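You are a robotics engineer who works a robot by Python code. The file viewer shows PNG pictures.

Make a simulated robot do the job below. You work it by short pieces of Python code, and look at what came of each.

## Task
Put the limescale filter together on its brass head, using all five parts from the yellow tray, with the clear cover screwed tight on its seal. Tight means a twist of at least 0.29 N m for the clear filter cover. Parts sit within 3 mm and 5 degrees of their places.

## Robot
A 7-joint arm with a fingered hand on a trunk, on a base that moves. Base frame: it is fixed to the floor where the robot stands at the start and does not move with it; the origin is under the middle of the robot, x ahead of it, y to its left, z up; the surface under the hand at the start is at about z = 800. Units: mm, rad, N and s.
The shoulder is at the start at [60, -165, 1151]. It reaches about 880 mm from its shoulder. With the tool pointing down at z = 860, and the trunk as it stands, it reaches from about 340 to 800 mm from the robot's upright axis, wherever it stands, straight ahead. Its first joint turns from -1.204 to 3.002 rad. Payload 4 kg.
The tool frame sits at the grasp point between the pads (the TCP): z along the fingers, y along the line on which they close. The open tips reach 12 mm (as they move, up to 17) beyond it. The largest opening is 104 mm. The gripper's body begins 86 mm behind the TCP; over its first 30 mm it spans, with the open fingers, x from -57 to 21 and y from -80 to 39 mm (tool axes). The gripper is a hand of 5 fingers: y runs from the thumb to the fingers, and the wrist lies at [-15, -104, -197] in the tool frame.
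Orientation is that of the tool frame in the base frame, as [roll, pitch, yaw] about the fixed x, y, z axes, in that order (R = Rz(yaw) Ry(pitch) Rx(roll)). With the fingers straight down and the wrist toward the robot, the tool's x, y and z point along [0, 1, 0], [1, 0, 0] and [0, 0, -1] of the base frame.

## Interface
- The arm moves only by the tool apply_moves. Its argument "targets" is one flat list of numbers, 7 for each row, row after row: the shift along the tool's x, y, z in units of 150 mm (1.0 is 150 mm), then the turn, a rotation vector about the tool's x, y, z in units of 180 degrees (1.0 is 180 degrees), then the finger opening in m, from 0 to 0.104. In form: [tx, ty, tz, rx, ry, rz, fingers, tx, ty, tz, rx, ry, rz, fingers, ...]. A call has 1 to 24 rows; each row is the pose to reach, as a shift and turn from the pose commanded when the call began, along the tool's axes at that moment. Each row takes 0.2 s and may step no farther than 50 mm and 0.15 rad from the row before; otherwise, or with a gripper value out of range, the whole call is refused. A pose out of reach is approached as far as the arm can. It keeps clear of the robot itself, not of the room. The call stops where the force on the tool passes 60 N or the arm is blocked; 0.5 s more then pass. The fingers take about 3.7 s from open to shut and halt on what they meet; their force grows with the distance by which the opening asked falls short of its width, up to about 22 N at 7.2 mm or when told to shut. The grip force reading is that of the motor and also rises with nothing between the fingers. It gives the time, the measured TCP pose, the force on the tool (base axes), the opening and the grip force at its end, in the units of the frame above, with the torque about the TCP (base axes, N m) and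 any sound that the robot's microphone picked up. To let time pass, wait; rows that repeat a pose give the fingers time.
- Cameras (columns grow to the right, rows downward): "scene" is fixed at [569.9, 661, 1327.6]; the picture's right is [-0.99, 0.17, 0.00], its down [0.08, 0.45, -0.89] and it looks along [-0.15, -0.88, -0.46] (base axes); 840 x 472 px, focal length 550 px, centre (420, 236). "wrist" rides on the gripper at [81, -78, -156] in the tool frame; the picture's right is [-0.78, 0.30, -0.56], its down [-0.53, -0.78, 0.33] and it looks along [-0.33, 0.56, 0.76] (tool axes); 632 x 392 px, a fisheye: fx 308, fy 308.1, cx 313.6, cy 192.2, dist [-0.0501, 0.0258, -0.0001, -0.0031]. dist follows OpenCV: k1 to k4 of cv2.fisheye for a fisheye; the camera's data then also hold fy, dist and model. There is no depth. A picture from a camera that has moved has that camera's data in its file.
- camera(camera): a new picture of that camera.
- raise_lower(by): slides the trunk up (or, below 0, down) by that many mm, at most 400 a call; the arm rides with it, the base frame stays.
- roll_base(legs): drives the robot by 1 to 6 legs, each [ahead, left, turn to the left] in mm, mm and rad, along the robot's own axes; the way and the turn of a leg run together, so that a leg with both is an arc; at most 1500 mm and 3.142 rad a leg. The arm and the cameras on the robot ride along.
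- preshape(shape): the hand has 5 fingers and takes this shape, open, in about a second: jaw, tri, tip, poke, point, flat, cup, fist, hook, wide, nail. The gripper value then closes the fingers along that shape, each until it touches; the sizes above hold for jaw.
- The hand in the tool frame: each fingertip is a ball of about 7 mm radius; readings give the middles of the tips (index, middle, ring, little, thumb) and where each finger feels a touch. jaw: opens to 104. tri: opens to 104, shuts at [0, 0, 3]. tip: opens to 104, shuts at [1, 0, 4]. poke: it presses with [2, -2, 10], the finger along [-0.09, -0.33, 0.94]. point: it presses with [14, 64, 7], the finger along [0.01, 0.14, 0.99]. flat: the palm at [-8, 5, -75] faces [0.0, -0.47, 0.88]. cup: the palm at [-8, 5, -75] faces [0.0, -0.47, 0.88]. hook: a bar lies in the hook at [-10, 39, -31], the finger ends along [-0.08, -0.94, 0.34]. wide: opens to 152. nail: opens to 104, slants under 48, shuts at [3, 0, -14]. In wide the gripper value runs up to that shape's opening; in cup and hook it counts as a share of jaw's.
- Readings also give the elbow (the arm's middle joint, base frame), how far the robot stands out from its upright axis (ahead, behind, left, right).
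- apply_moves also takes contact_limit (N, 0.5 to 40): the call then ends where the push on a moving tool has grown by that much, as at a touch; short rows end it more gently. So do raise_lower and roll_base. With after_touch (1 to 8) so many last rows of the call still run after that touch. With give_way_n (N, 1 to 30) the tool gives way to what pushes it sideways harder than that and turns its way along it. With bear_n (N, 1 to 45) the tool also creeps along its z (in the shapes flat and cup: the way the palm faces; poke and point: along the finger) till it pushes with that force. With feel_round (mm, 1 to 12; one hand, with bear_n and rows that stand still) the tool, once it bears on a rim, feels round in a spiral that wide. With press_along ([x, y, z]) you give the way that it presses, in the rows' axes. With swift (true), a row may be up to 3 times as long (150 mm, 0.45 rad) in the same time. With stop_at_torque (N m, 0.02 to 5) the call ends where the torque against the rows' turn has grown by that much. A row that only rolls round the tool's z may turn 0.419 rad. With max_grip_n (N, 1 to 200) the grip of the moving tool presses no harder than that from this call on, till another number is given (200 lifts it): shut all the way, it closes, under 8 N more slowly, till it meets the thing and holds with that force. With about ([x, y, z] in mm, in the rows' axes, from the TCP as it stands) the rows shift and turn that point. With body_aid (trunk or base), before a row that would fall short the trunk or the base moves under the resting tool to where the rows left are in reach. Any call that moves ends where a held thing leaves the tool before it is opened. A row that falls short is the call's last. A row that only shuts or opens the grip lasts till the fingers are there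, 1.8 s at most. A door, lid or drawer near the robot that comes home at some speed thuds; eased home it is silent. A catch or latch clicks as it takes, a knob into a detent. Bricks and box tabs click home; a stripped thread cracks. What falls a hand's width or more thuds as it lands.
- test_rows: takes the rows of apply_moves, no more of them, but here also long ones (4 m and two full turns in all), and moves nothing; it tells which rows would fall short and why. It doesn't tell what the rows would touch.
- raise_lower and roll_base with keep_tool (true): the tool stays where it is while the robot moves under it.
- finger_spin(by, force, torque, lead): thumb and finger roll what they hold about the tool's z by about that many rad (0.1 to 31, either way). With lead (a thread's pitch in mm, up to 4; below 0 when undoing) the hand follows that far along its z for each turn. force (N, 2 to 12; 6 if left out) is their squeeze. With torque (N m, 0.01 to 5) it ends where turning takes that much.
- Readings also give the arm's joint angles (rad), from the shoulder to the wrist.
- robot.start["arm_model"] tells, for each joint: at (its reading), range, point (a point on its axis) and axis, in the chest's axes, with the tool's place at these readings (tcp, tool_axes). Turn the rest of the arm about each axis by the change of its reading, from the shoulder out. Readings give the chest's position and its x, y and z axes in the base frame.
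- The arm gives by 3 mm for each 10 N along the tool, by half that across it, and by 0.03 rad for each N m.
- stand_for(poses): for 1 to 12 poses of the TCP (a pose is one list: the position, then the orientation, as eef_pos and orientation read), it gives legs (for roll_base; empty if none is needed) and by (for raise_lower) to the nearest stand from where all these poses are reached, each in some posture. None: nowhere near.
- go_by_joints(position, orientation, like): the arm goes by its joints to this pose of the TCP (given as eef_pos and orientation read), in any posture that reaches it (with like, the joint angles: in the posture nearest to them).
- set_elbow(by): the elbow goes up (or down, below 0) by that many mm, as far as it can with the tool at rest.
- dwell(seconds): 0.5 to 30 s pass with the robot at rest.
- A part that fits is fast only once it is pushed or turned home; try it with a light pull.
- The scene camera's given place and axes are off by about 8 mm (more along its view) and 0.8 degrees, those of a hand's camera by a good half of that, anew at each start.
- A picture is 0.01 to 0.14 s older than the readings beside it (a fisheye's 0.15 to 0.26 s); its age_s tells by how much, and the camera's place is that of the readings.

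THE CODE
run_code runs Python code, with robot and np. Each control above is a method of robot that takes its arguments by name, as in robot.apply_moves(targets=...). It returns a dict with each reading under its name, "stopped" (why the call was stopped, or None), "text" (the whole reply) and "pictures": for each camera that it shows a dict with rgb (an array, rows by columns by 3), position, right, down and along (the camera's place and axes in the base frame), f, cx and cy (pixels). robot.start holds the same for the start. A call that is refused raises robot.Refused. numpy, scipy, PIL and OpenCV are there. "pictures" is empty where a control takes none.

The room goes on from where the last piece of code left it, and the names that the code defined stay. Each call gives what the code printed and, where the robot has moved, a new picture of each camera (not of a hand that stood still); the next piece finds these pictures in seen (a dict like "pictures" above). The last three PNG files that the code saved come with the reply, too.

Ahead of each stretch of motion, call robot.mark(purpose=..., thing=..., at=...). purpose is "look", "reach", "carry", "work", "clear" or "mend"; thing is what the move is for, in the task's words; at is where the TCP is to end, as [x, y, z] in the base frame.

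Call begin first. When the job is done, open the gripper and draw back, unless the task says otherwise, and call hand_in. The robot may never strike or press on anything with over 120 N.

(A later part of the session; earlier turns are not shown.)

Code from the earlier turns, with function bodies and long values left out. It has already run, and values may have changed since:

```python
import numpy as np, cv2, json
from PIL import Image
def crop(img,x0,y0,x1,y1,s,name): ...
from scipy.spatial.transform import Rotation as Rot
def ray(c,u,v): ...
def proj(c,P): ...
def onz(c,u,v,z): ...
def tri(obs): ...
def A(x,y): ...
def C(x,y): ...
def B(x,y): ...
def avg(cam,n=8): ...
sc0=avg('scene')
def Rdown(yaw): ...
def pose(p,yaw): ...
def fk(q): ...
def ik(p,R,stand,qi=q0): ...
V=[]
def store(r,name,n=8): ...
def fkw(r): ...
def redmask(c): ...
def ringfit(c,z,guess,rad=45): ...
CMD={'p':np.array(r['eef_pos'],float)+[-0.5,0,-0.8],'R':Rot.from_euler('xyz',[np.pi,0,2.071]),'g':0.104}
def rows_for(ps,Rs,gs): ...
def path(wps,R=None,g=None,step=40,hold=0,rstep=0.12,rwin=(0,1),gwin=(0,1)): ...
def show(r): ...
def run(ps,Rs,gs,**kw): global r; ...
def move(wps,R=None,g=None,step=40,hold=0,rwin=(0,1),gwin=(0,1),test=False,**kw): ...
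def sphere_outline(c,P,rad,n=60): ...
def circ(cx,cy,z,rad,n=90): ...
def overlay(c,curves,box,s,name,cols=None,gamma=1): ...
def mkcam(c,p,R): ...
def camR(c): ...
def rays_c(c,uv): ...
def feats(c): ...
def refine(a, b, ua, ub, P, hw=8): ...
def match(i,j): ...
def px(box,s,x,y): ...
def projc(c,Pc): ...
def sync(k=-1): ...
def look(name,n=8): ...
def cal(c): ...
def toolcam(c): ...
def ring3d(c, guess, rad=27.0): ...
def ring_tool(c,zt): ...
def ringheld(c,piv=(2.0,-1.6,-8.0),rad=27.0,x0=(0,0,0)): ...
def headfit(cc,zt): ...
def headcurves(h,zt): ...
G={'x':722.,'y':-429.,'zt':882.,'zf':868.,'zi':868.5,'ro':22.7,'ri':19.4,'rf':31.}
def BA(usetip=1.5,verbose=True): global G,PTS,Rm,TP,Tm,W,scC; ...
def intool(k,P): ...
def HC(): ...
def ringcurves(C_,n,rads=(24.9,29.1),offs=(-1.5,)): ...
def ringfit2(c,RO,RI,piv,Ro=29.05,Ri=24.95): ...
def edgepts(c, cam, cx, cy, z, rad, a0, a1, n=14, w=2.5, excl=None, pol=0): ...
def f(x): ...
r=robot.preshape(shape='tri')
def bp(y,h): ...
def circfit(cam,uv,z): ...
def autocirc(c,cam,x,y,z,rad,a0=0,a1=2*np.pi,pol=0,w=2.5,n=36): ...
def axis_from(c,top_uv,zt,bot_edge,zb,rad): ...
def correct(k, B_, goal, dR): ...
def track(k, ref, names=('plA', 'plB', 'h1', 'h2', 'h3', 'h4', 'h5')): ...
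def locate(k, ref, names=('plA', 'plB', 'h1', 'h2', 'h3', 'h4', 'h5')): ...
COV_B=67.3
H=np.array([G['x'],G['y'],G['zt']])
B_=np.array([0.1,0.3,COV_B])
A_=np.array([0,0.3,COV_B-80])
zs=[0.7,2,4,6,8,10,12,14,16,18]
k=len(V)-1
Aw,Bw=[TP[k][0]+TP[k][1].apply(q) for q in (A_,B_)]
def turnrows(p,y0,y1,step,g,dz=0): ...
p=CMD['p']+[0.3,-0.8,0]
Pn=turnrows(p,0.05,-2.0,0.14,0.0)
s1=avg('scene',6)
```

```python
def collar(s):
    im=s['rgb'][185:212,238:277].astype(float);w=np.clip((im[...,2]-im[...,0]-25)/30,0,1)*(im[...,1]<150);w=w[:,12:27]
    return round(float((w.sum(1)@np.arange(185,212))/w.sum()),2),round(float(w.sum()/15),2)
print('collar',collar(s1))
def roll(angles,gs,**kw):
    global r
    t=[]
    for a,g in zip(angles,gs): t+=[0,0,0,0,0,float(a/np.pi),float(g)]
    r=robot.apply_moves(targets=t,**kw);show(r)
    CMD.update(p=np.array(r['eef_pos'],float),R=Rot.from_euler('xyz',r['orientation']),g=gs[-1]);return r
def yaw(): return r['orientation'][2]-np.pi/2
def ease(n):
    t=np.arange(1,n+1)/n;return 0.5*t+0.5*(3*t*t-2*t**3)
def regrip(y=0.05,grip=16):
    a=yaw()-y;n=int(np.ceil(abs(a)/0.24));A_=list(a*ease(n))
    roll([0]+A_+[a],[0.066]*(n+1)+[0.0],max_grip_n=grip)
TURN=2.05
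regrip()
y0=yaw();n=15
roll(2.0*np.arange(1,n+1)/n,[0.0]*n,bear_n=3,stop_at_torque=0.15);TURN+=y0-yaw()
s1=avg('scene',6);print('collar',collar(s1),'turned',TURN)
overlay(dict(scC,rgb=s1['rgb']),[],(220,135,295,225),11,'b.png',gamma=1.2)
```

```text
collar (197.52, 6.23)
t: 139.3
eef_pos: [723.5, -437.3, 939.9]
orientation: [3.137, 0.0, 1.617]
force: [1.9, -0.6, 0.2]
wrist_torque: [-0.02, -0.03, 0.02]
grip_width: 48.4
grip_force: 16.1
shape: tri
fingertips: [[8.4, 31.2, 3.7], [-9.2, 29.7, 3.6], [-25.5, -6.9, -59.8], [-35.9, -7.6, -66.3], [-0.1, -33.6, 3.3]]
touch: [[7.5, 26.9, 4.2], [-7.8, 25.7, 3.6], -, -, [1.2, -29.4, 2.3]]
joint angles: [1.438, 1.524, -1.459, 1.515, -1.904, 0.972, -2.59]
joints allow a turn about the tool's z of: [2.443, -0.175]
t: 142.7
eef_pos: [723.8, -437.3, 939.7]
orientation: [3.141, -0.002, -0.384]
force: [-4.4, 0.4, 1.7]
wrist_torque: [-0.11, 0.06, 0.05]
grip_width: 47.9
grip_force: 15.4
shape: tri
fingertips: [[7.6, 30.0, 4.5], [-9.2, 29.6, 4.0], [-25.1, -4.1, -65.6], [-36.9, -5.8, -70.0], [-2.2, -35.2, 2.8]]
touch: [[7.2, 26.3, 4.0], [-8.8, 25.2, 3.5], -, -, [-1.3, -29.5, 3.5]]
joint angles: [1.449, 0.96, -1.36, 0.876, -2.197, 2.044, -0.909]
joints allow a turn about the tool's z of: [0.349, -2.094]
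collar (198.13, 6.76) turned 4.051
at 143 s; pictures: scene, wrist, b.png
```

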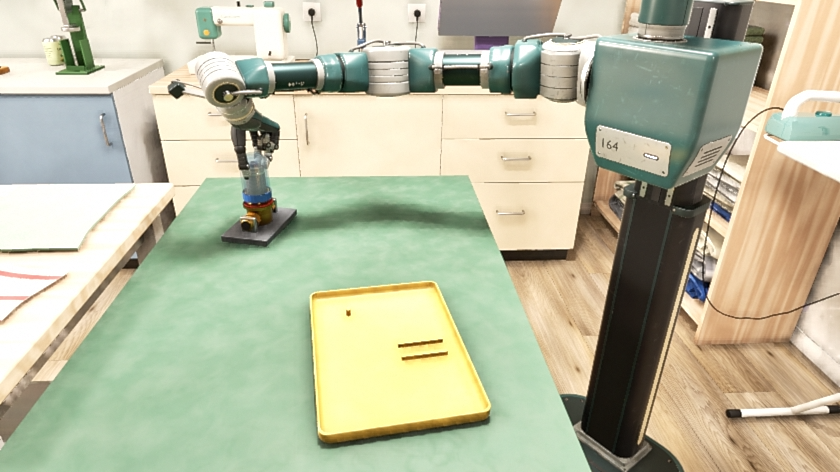

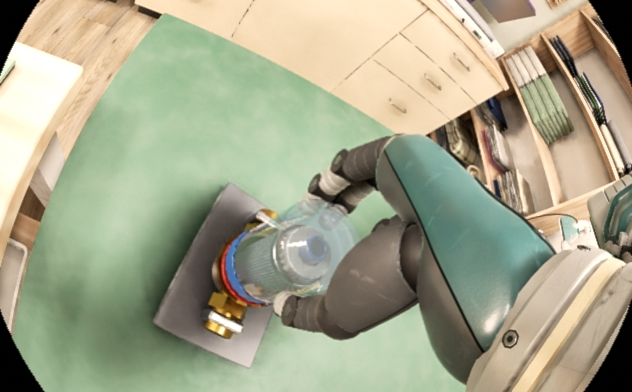

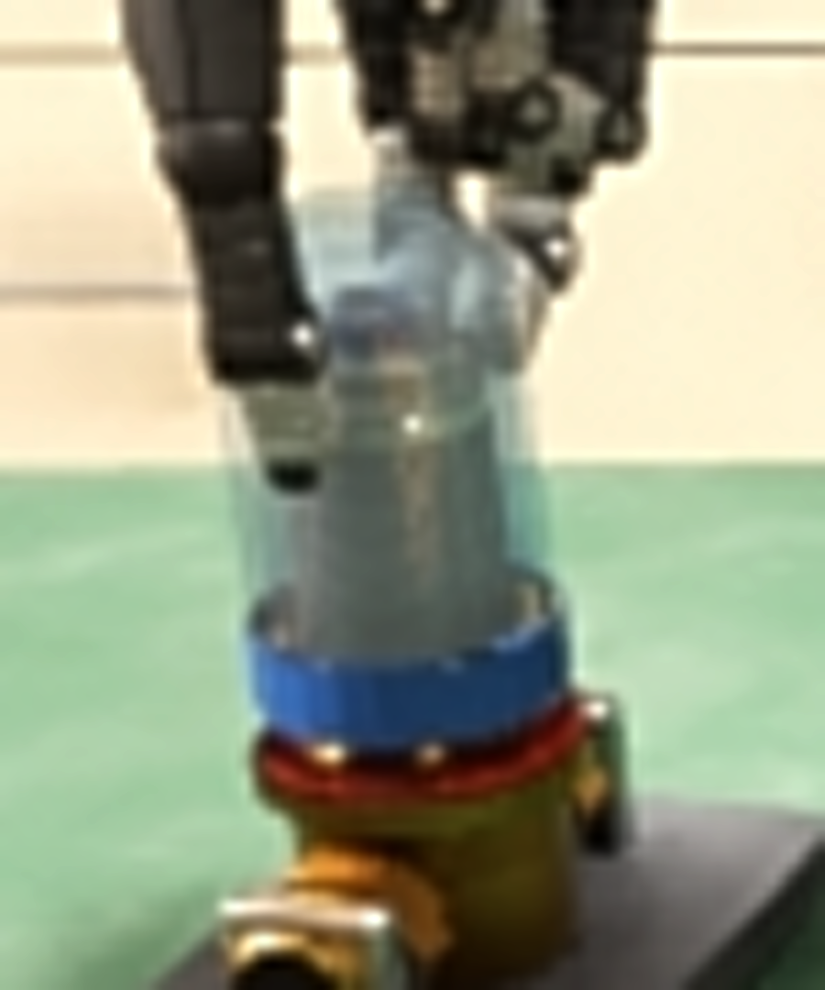

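```python
AXY=np.array([723.7,-436.0]);last=[np.array([723.5,-437.3]),np.array(r['eef_pos'][:2])]
def regrip(y=0.05,grip=14):
    global r
    a=yaw()-y;n=int(np.ceil(abs(a)/0.24));A_=[0]+list(a*ease(n))+[a];gs=[0.066]*(n+1)+[0.0]
    s=Rot.from_euler('xyz',r['orientation']).inv().apply(np.r_[0.7*(AXY-np.mean(last,0)),0])/150
    t=[]
    for b,g in zip(A_,gs): t+=[*map(float,s),0,0,float(b/np.pi),g]
    t=[0,0,0,0,0,0,0.066]+t
    r=robot.apply_moves(targets=t,max_grip_n=grip);brief()
def brief(): print({k:r.get(k) for k in ('t','eef_pos','orientation','force','mean force','wrist_torque','grip_width','grip_force','stopped')},[l for l in r['text'].split('\n') if 'sound' in l or 'heard' in l])
def turn(a,step,tq=0.15,**kw):
    global r,TURN,last,s1
    y0=yaw();p0=np.array(r['eef_pos'][:2]);n=int(np.ceil(a/step));t=[]
    for i in range(n): t+=[0,0,0,0,0,a*(i+1)/n/np.pi,0.0]
    r=robot.apply_moves(targets=t,bear_n=3,stop_at_torque=tq,**kw);brief();TURN+=y0-yaw();last=[p0,np.array(r['eef_pos'][:2])]
    CMD.update(p=np.array(r['eef_pos'],float),R=Rot.from_euler('xyz',r['orientation']),g=0.0)
    s1=avg('scene',6);print('collar',collar(s1),'turned',round(TURN,2))
for i in range(2):
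    regrip();turn(2.0,0.134)
    if r['stopped']: break
overlay(dict(scC,rgb=s1['rgb']),[],(220,135,295,225),11,'b.png',gamma=1.2)
```

```text
{'t': 148.4, 'eef_pos': [723.7, -436.2, 936.4], 'orientation': [-3.14, 0.003, 1.621], 'force': [0.4, 0.7, 1.1], 'mean force': None, 'wrist_torque': [0.01, -0.03, 0.01], 'grip_width': 48.5, 'grip_force': 13.9, 'stopped': None} []
{'t': 151.9, 'eef_pos': [722.3, -436.3, 935.9], 'orientation': [3.141, -0.004, -0.376], 'force': [-3.2, -0.2, 4.6], 'mean force': None, 'wrist_torque': [0.01, -0.03, 0.05], 'grip_width': 48.3, 'grip_force': 13.8, 'stopped': None} []
collar (198.29, 6.69) turned 6.05
{'t': 157.2, 'eef_pos': [725.5, -435.9, 933.9], 'orientation': [3.139, 0.003, 1.619], 'force': [-0.3, -1.4, 0.2], 'mean force': None, 'wrist_torque': [-0.02, -0.03, -0.04], 'grip_width': 47.8, 'grip_force': 13.6, 'stopped': None} []
{'t': 160.6, 'eef_pos': [724.2, -435.1, 932.4], 'orientation': [3.136, -0.001, -0.378], 'force': [-3.2, -2.5, 3.6], 'mean force': None, 'wrist_torque': [-0.02, 0.01, 0.05], 'grip_width': 48.1, 'grip_force': 13.9, 'stopped': None} []
collar (198.85, 6.14) turned 8.04
at 161 s; pictures: scene, wrist, b.png
```

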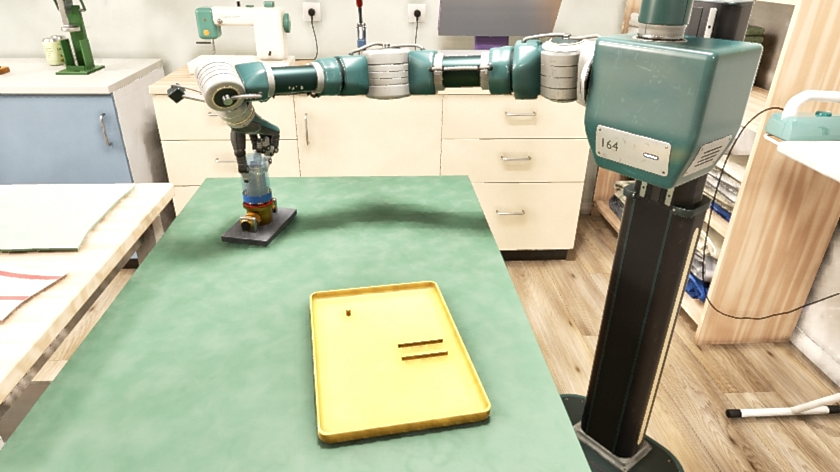

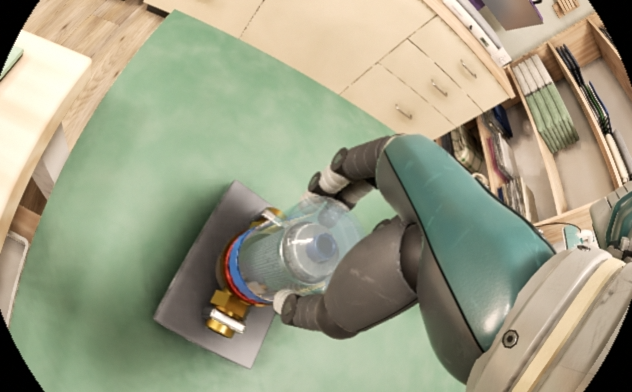

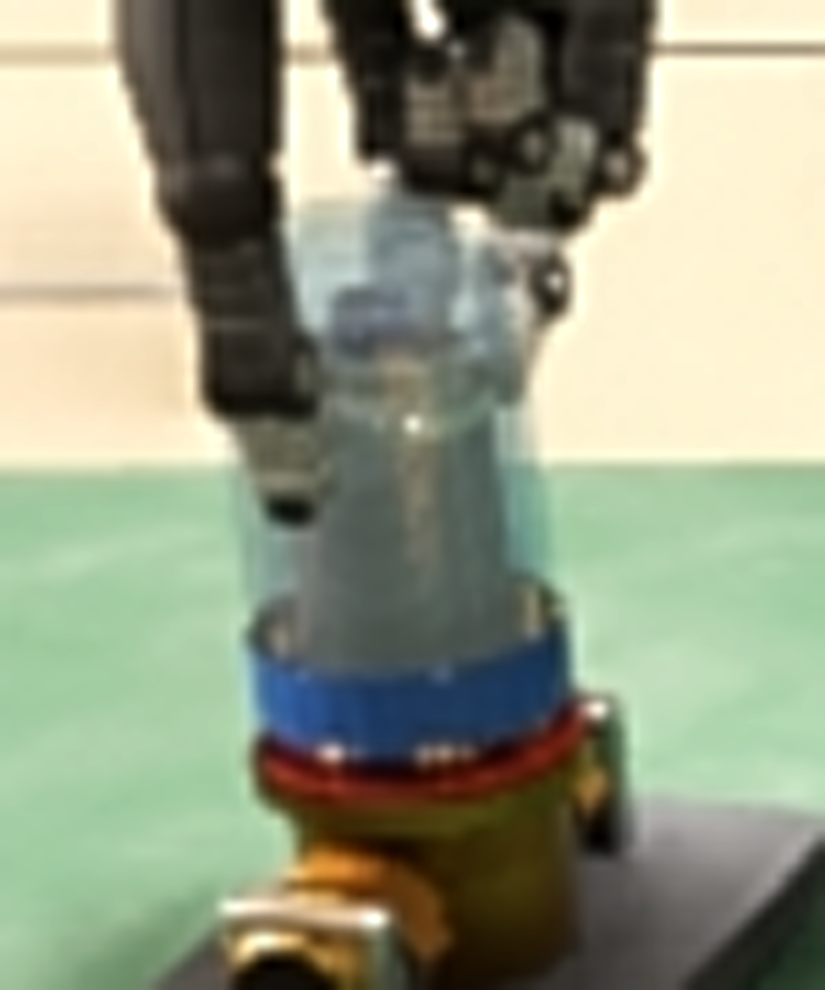

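```python
def regrip(y=0.08,grip=14):
    global r
    a=yaw()-y;n=int(np.ceil(abs(a)/0.24));A_=list(a*ease(n))+[a];gs=[0.066]*n+[0.0]
    dz=np.clip(941.3-TURN*3/(2*np.pi)-(r['eef_pos'][2]-1.8),-2,6)
    s=Rot.from_euler('xyz',r['orientation']).inv().apply(np.r_[0.7*(AXY-np.mean(last,0)),dz])/150
    t=[0,0,0,0,0,0,0.066]+[*map(float,s),0,0,float(-0.06/np.pi),0.066]
    for b,g in zip(A_,gs): t+=[*map(float,s),0,0,float(b/np.pi),g]
    r=robot.apply_moves(targets=t,max_grip_n=grip);brief()
for i in range(3):
    regrip();turn(2.05,0.13)
    if r['stopped']: break
overlay(dict(scC,rgb=s1['rgb']),[],(220,135,295,225),11,'b.png',gamma=1.2)
```

```text
{'t': 166.5, 'eef_pos': [723.9, -436.5, 935.7], 'orientation': [3.139, 0.003, 1.646], 'force': [1.4, 0.1, -0.5], 'mean force': None, 'wrist_torque': [0.04, 0.0, -0.01], 'grip_width': 49.4, 'grip_force': 14.1, 'stopped': None} []
{'t': 170.2, 'eef_pos': [724.4, -435.3, 935.6], 'orientation': [3.141, -0.001, -0.406], 'force': [-1.9, -0.3, 2.4], 'mean force': None, 'wrist_torque': [0.0, 0.01, 0.08], 'grip_width': 48.4, 'grip_force': 13.8, 'stopped': None} []
collar (199.49, 7.11) turned 10.1
{'t': 175.1, 'eef_pos': [724.5, -435.1, 936.4], 'orientation': [3.137, 0.003, 1.655], 'force': [0.3, 0.2, -0.3], 'mean force': None, 'wrist_torque': [0.0, -0.03, -0.05], 'grip_width': 48.8, 'grip_force': 14.5, 'stopped': None} []
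{'t': 178.7, 'eef_pos': [723.8, -435.0, 935.1], 'orientation': [3.136, -0.001, -0.396], 'force': [-1.2, -0.4, 2.8], 'mean force': None, 'wrist_torque': [0.0, 0.04, 0.03], 'grip_width': 48.3, 'grip_force': 14.3, 'stopped': None} []
collar (199.72, 6.88) turned 12.15
{'t': 183.6, 'eef_pos': [724.1, -436.6, 934.7], 'orientation': [3.14, 0.0, 1.652], 'force': [1.0, 1.2, 0.3], 'mean force': None, 'wrist_torque': [-0.01, -0.03, -0.01], 'grip_width': 49.0, 'grip_force': 14.2, 'stopped': None} []
{'t': 187.2, 'eef_pos': [724.8, -434.6, 933.8], 'orientation': [-3.14, -0.003, -0.403], 'force': [-2.4, 2.2, 2.9], 'mean force': None, 'wrist_torque': [-0.04, 0.02, 0.07], 'grip_width': 48.3, 'grip_force': 14.5, 'stopped': None} []
collar (200.3, 6.73) turned 14.2
at 187 s; pictures: scene, wrist, b.png
```

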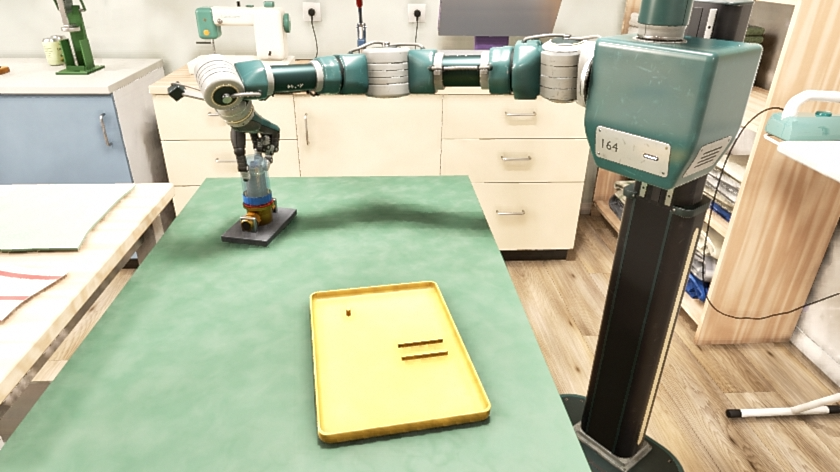

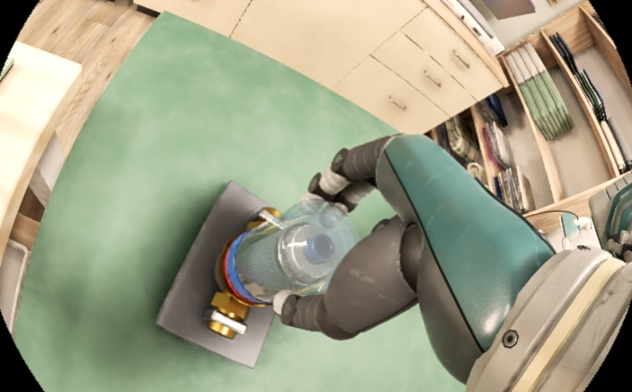

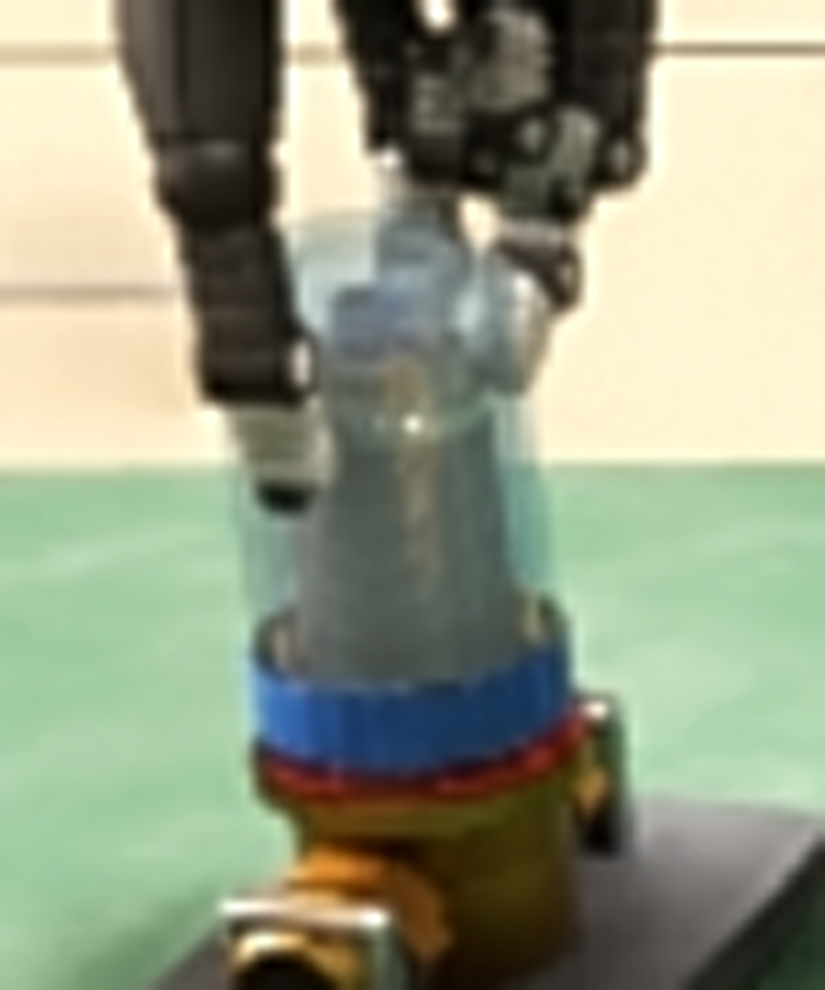

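```python
for i in range(3):
    regrip(grip=17);turn(2.05,0.09)
    if r['stopped'] or r['wrist_torque'][2]>0.13: break
print(r['text'])
overlay(dict(scC,rgb=s1['rgb']),[],(220,135,295,225),11,'b.png',gamma=1.2)
```

```text
{'t': 192.1, 'eef_pos': [723.4, -436.0, 936.1], 'orientation': [3.134, 0.001, 1.653], 'force': [1.4, -1.1, 0.2], 'mean force': None, 'wrist_torque': [-0.02, 0.01, -0.03], 'grip_width': 48.6, 'grip_force': 16.6, 'stopped': None} []
{'t': 197.1, 'eef_pos': [722.7, -435.2, 933.4], 'orientation': [-3.138, -0.002, -0.397], 'force': [-2.5, 2.3, 1.2], 'mean force': None, 'wrist_torque': [-0.03, -0.02, 0.06], 'grip_width': 47.5, 'grip_force': 16.9, 'stopped': None} []
collar (200.74, 6.52) turned 16.25
{'t': 202.8, 'eef_pos': [723.9, -436.0, 936.1], 'orientation': [3.139, 0.0, 1.646], 'force': [-0.5, -0.1, -0.3], 'mean force': None, 'wrist_torque': [-0.01, -0.02, 0.03], 'grip_width': 48.3, 'grip_force': 17.2, 'stopped': None} []
{'t': 207.9, 'eef_pos': [722.9, -436.5, 935.4], 'orientation': [3.141, -0.004, -0.396], 'force': [-3.2, 2.2, 2.4], 'mean force': None, 'wrist_torque': [-0.02, -0.03, 0.03], 'grip_width': 47.4, 'grip_force': 16.4, 'stopped': None} []
collar (201.02, 6.24) turned 18.3
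{'t': 213.7, 'eef_pos': [724.8, -436.8, 932.4], 'orientation': [3.138, -0.002, 1.65], 'force': [0.9, -0.7, -0.4], 'mean force': None, 'wrist_torque': [-0.02, 0.0, -0.04], 'grip_width': 47.7, 'grip_force': 16.8, 'stopped': None} []
{'t': 216.2, 'eef_pos': [724.7, -436.6, 931.9], 'orientation': [-3.141, -0.008, 0.873], 'force': [-1.5, 1.0, 0.7], 'mean force': None, 'wrist_torque': [0.01, 0.02, 0.21], 'grip_width': 46.7, 'grip_force': 16.7, 'stopped': 'stopped in row 10: the torque grew by the amount asked; the commanded pose is now the measured one'} []
collar (200.96, 5.83) turned 19.07
t: 216.2
eef_pos: [724.7, -436.6, 931.9]
orientation: [-3.141, -0.008, 0.873]
force: [-1.5, 1.0, 0.7]
wrist_torque: [0.01, 0.02, 0.21]
grip_width: 46.7
grip_force: 16.7
shape: tri
fingertips: [[8.9, 31.2, 3.9], [-8.4, 30.4, 3.4], [-25.5, -4.3, -65.5], [-36.5, -6.1, -70.8], [-1.0, -33.7, 3.2]]
touch: [[6.8, 26.9, 4.5], [-6.9, 25.8, 4.5], -, -, [-1.2, -29.0, 2.9]]
joint angles: [1.346, 1.374, -1.356, 1.524, -2.251, 1.422, -1.744]
elbow: [361.3, -553.0, 1135.4]
joints allow a turn about the tool's z of: [1.571, -0.873]
trunk travel left (down, up): [-645.0, 265.0]
robot x, y, heading: [-3.2, -194.2, 0.501]
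stands out: [557.0, 240.0, 240.0, 631.0]
chest position: [2.0, -194.3, 1150.0]
chest axes: [[0.8768, 0.4809, -0.0016], [-0.4809, 0.8768, 0.004], [0.0033, -0.0027, 1.0]]
stopped in row 10: the torque grew by the amount asked; the commanded pose is now the measured one
at 216 s; pictures: scene, wrist, b.png
```

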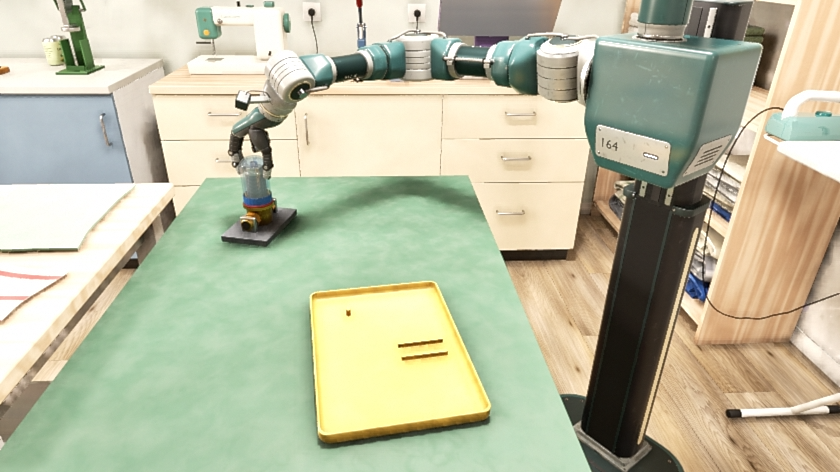

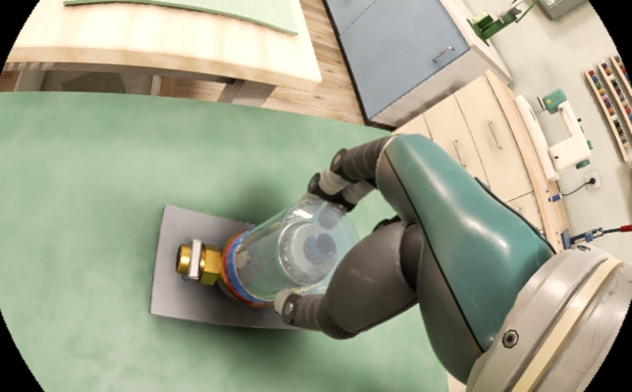

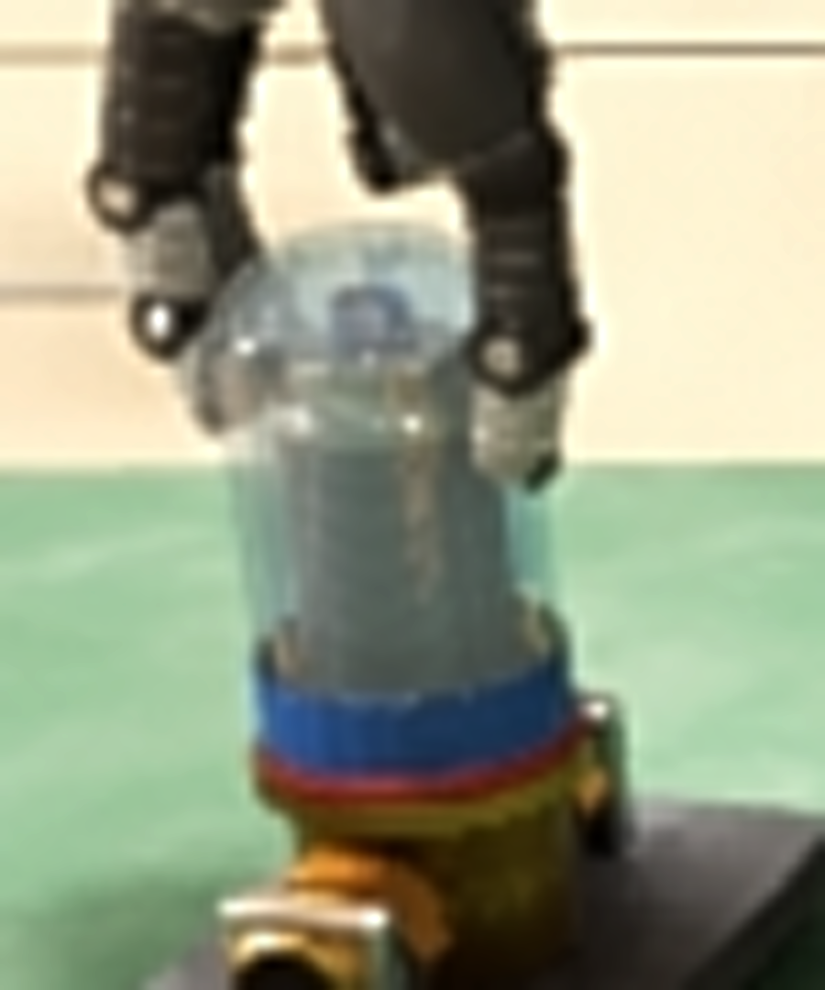

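```python
turn(0.8,0.04,tq=0.19,max_grip_n=22)
print(r['text'])
overlay(dict(scC,rgb=s1['rgb']),[],(210,135,310,255),8,'b.png',gamma=1.2)
```

```text
{'t': 217.9, 'eef_pos': [724.8, -436.3, 931.9], 'orientation': [3.141, -0.01, 0.749], 'force': [-0.9, -0.4, 0.8], 'mean force': None, 'wrist_torque': [-0.01, -0.04, 0.5], 'grip_width': 44.3, 'grip_force': 22.2, 'stopped': 'stopped in row 5: the torque grew by the amount asked; the commanded pose is now the measured one'} []
collar (201.02, 6.15) turned 19.2
t: 217.9
eef_pos: [724.8, -436.3, 931.9]
orientation: [3.141, -0.01, 0.749]
force: [-0.9, -0.4, 0.8]
wrist_torque: [-0.01, -0.04, 0.5]
grip_width: 44.3
grip_force: 22.2
shape: tri
fingertips: [[9.1, 30.4, 3.6], [-8.4, 30.4, 3.4], [-25.5, -4.3, -65.5], [-36.5, -6.1, -70.8], [-2.1, -32.7, 2.6]]
touch: [[6.8, 27.4, 4.3], [-6.9, 24.8, 3.8], -, -, [-0.9, -28.5, 2.6]]
joint angles: [1.347, 1.339, -1.349, 1.497, -2.269, 1.503, -1.642]
elbow: [371.5, -543.9, 1132.2]
joints allow a turn about the tool's z of: [1.571, -1.047]
trunk travel left (down, up): [-645.0, 265.0]
robot x, y, heading: [-3.2, -194.2, 0.501]
stands out: [552.0, 240.0, 240.0, 632.0]
chest position: [2.1, -194.3, 1150.0]
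chest axes: [[0.8768, 0.4809, -0.0016], [-0.4809, 0.8768, 0.004], [0.0034, -0.0027, 1.0]]
stopped in row 5: the torque grew by the amount asked; the commanded pose is now the measured one
at 218 s; pictures: scene, wrist, b.png
```

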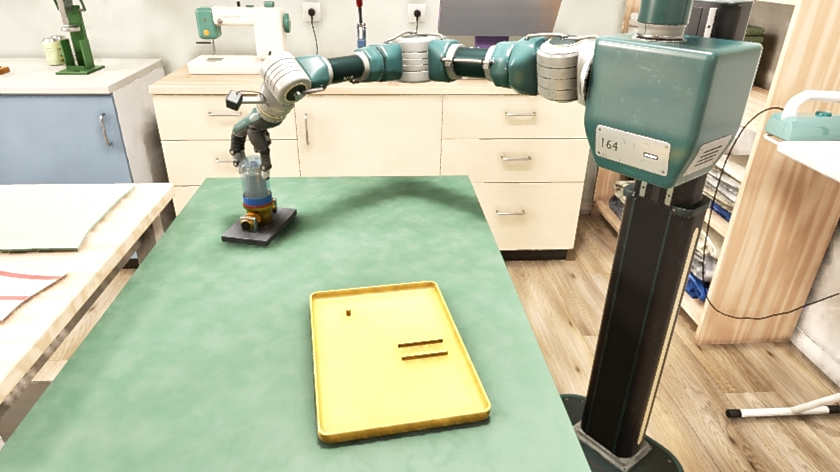

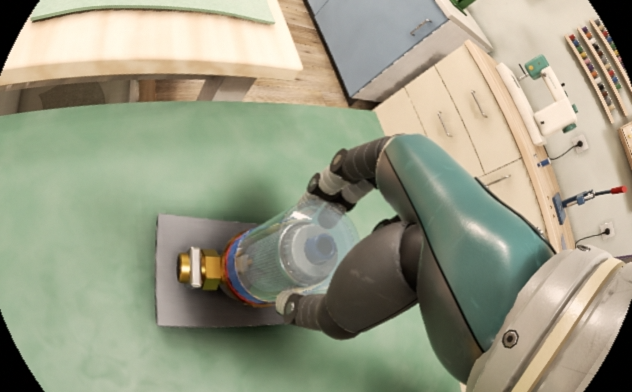

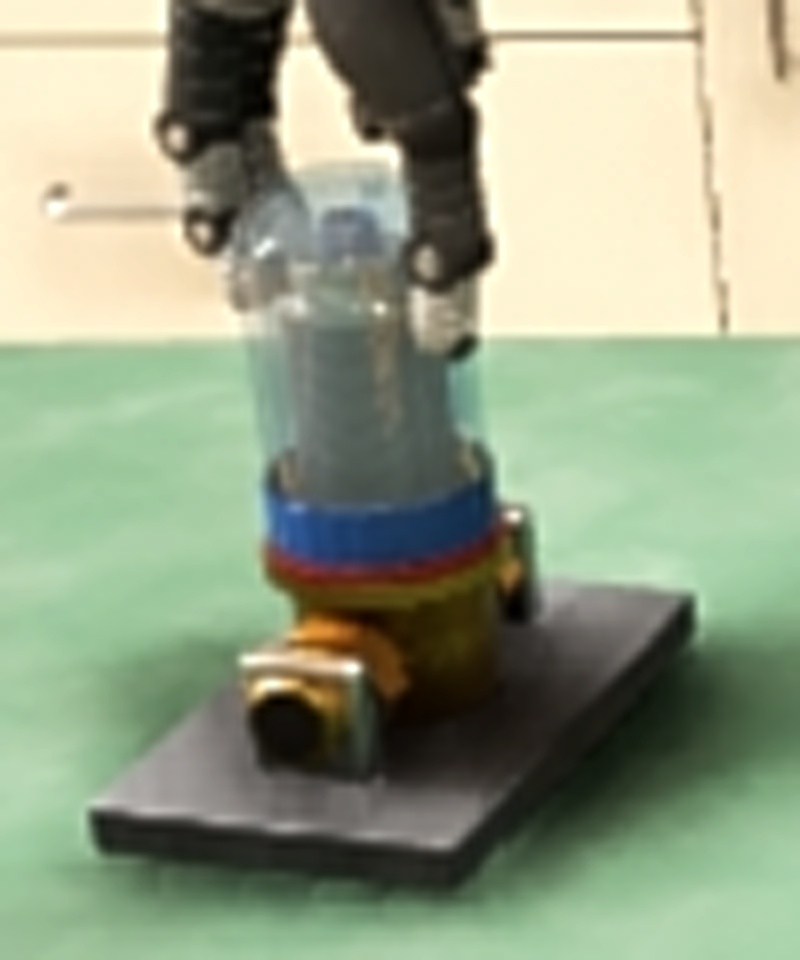

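```python
robot.mark(purpose='clear',thing='clear filter cover',at=[650,-380,1030])
p=CMD['p'].copy()
run([p],[CMD['R']],[0.076])
move([p+[0,0,55],[650,-380,1030]],Rdown(-0.75),0.09,step=32,hold=1)
c=look('final',8);s1=avg('scene',6)
overlay(cal(c),[],(170,140,330,300),6,'a.png',gamma=.9)
overlay(dict(scC,rgb=s1['rgb']),[circ(*H[:2],G['zf']+3+h,q,30) for h,q in [(0,29.5),(14,29.5),(80,28)]]+[circ(*H[:2],950,7.3,14)],(210,140,310,250),9,'b.png',gamma=1.2,cols=[(255,0,0)]*4)
print(collar(s1))
d=np.abs(s1['rgb'].astype(int)-sc0['rgb'].astype(int)).max(2);Image.fromarray(np.clip(d*3,0,255).astype(np.uint8)).save('c.png')
```

```text
t: 219.6
eef_pos: [725.0, -435.6, 932.5]
orientation: [-3.14, -0.01, 0.736]
force: [-0.4, -0.7, 0.1]
mean force: [-0.39, -0.05, 0.47]
wrist_torque: [0.03, 0.0, -0.01]
grip_width: 77.5
grip_force: 0.1
shape: tri
fingertips: [[8.8, 45.0, 4.3], [-9.4, 44.5, 4.6], [-25.1, -7.4, -55.8], [-37.5, -7.3, -62.6], [-0.3, -46.3, 3.3]]
joint angles: [1.347, 1.335, -1.349, 1.494, -2.271, 1.513, -1.63]
joints allow a turn about the tool's z of: [1.571, -1.047]
cmd [ 724.8 -436.3  931.9] meas-cmd [0.2 0.7 0.6] rot err mrad [  1.61    1.477 -12.978]
t: 221.4
eef_pos: [649.0, -379.9, 1030.7]
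orientation: [3.137, -0.003, 0.805]
force: [1.2, -0.4, 0.1]
wrist_torque: [0.04, 0.01, 0.0]
grip_width: 90.8
grip_force: 0.1
shape: tri
fingertips: [[8.5, 51.5, 4.0], [-8.9, 51.9, 4.1], [-25.1, -7.4, -55.8], [-37.0, -8.2, -62.1], [-0.2, -52.8, 3.1]]
joint angles: [1.482, 1.375, -1.227, 1.824, -2.203, 1.857, -1.607]
joints allow a turn about the tool's z of: [1.571, -1.222]
cmd [ 650. -380. 1030.] meas-cmd [-1.   0.1  0.7] rot err mrad [ -0.978  -5.398 -15.803]
54 final cam in tool [  82.142  -78.244 -154.815]
(200.72, 5.93)
at 221 s; pictures: scene, wrist, a.png, b.png, c.png
```

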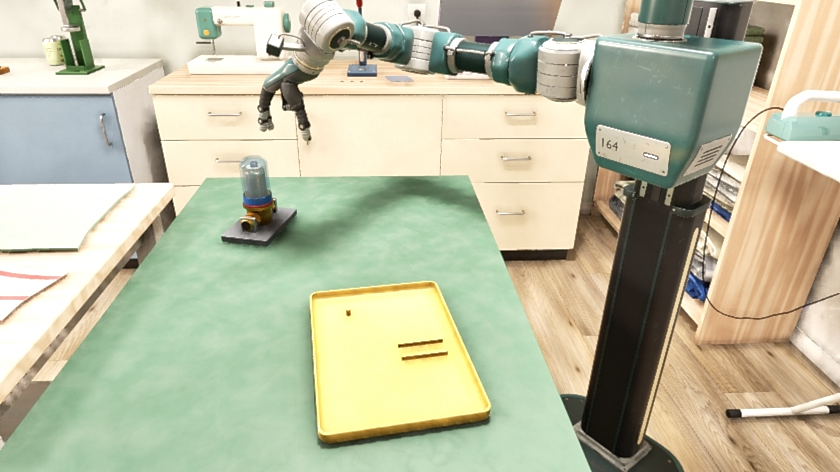

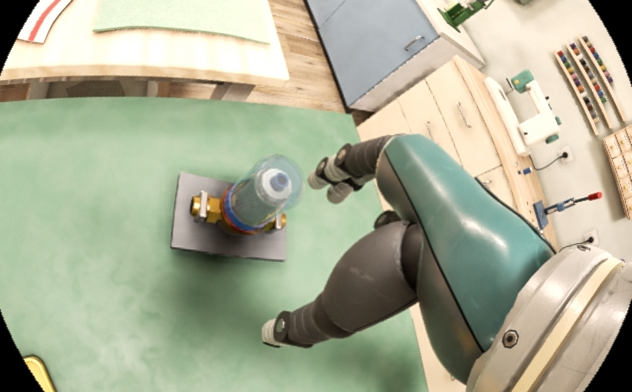

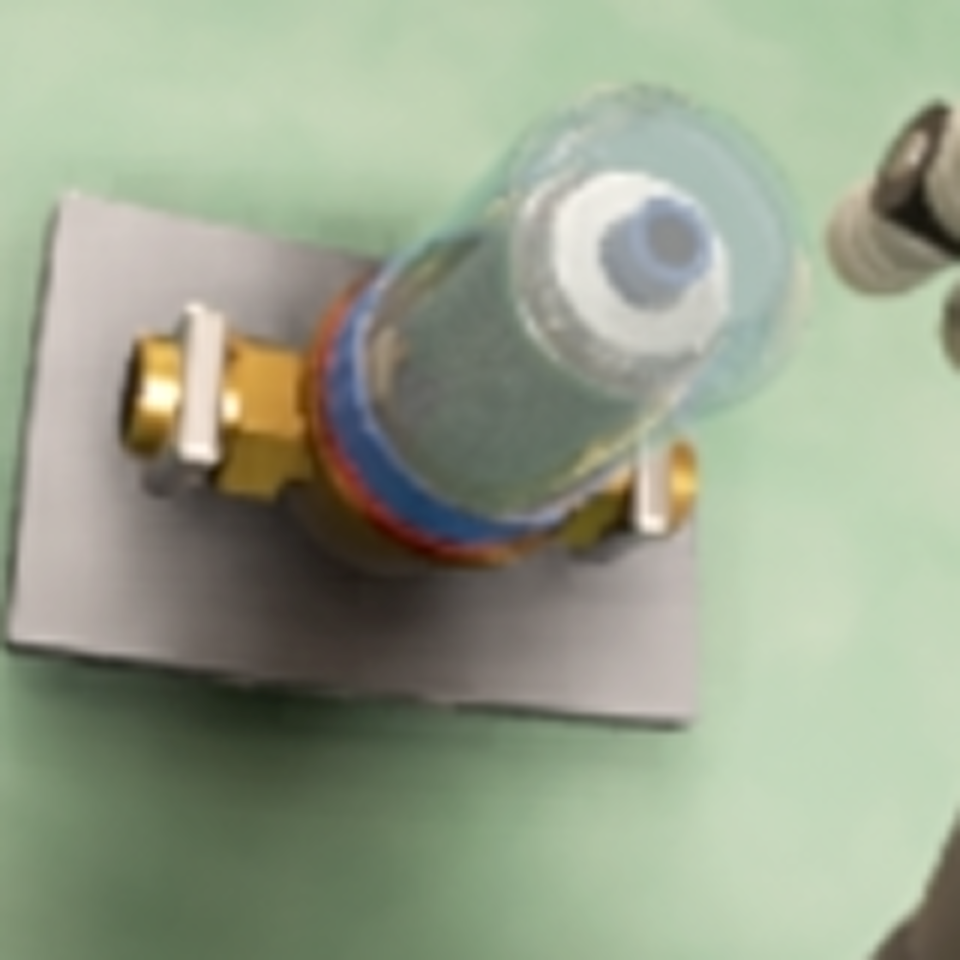

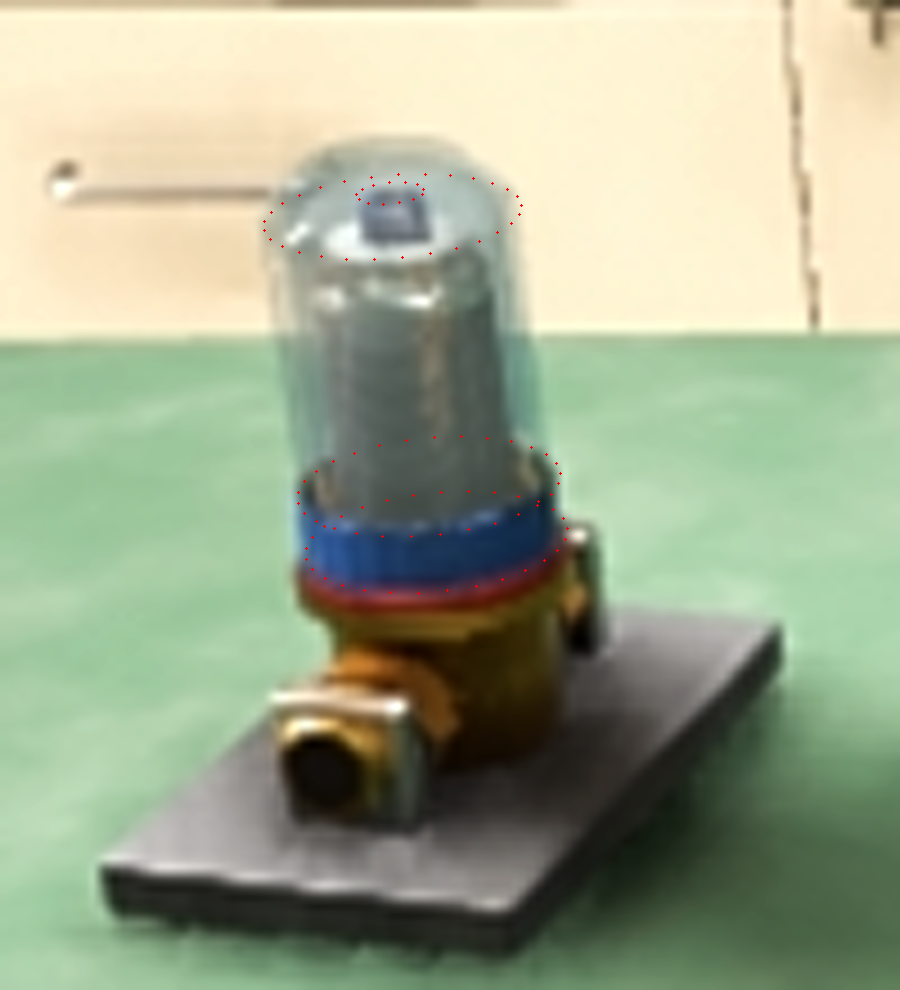

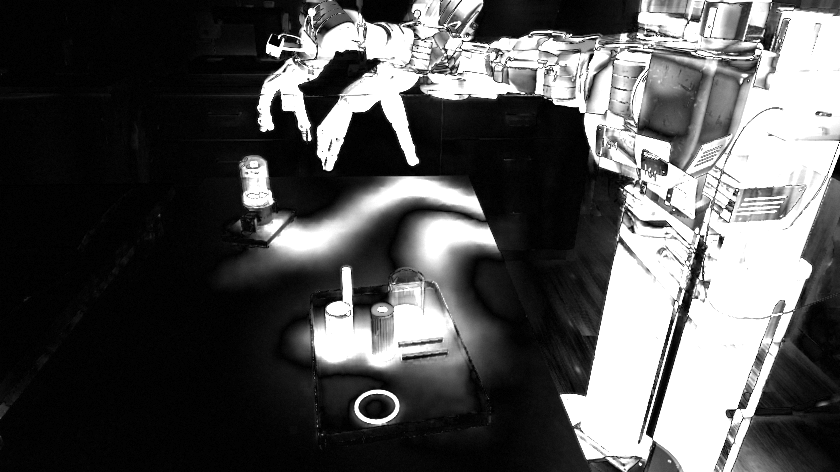

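Request:
hand_in()

```text
Handed in.
```

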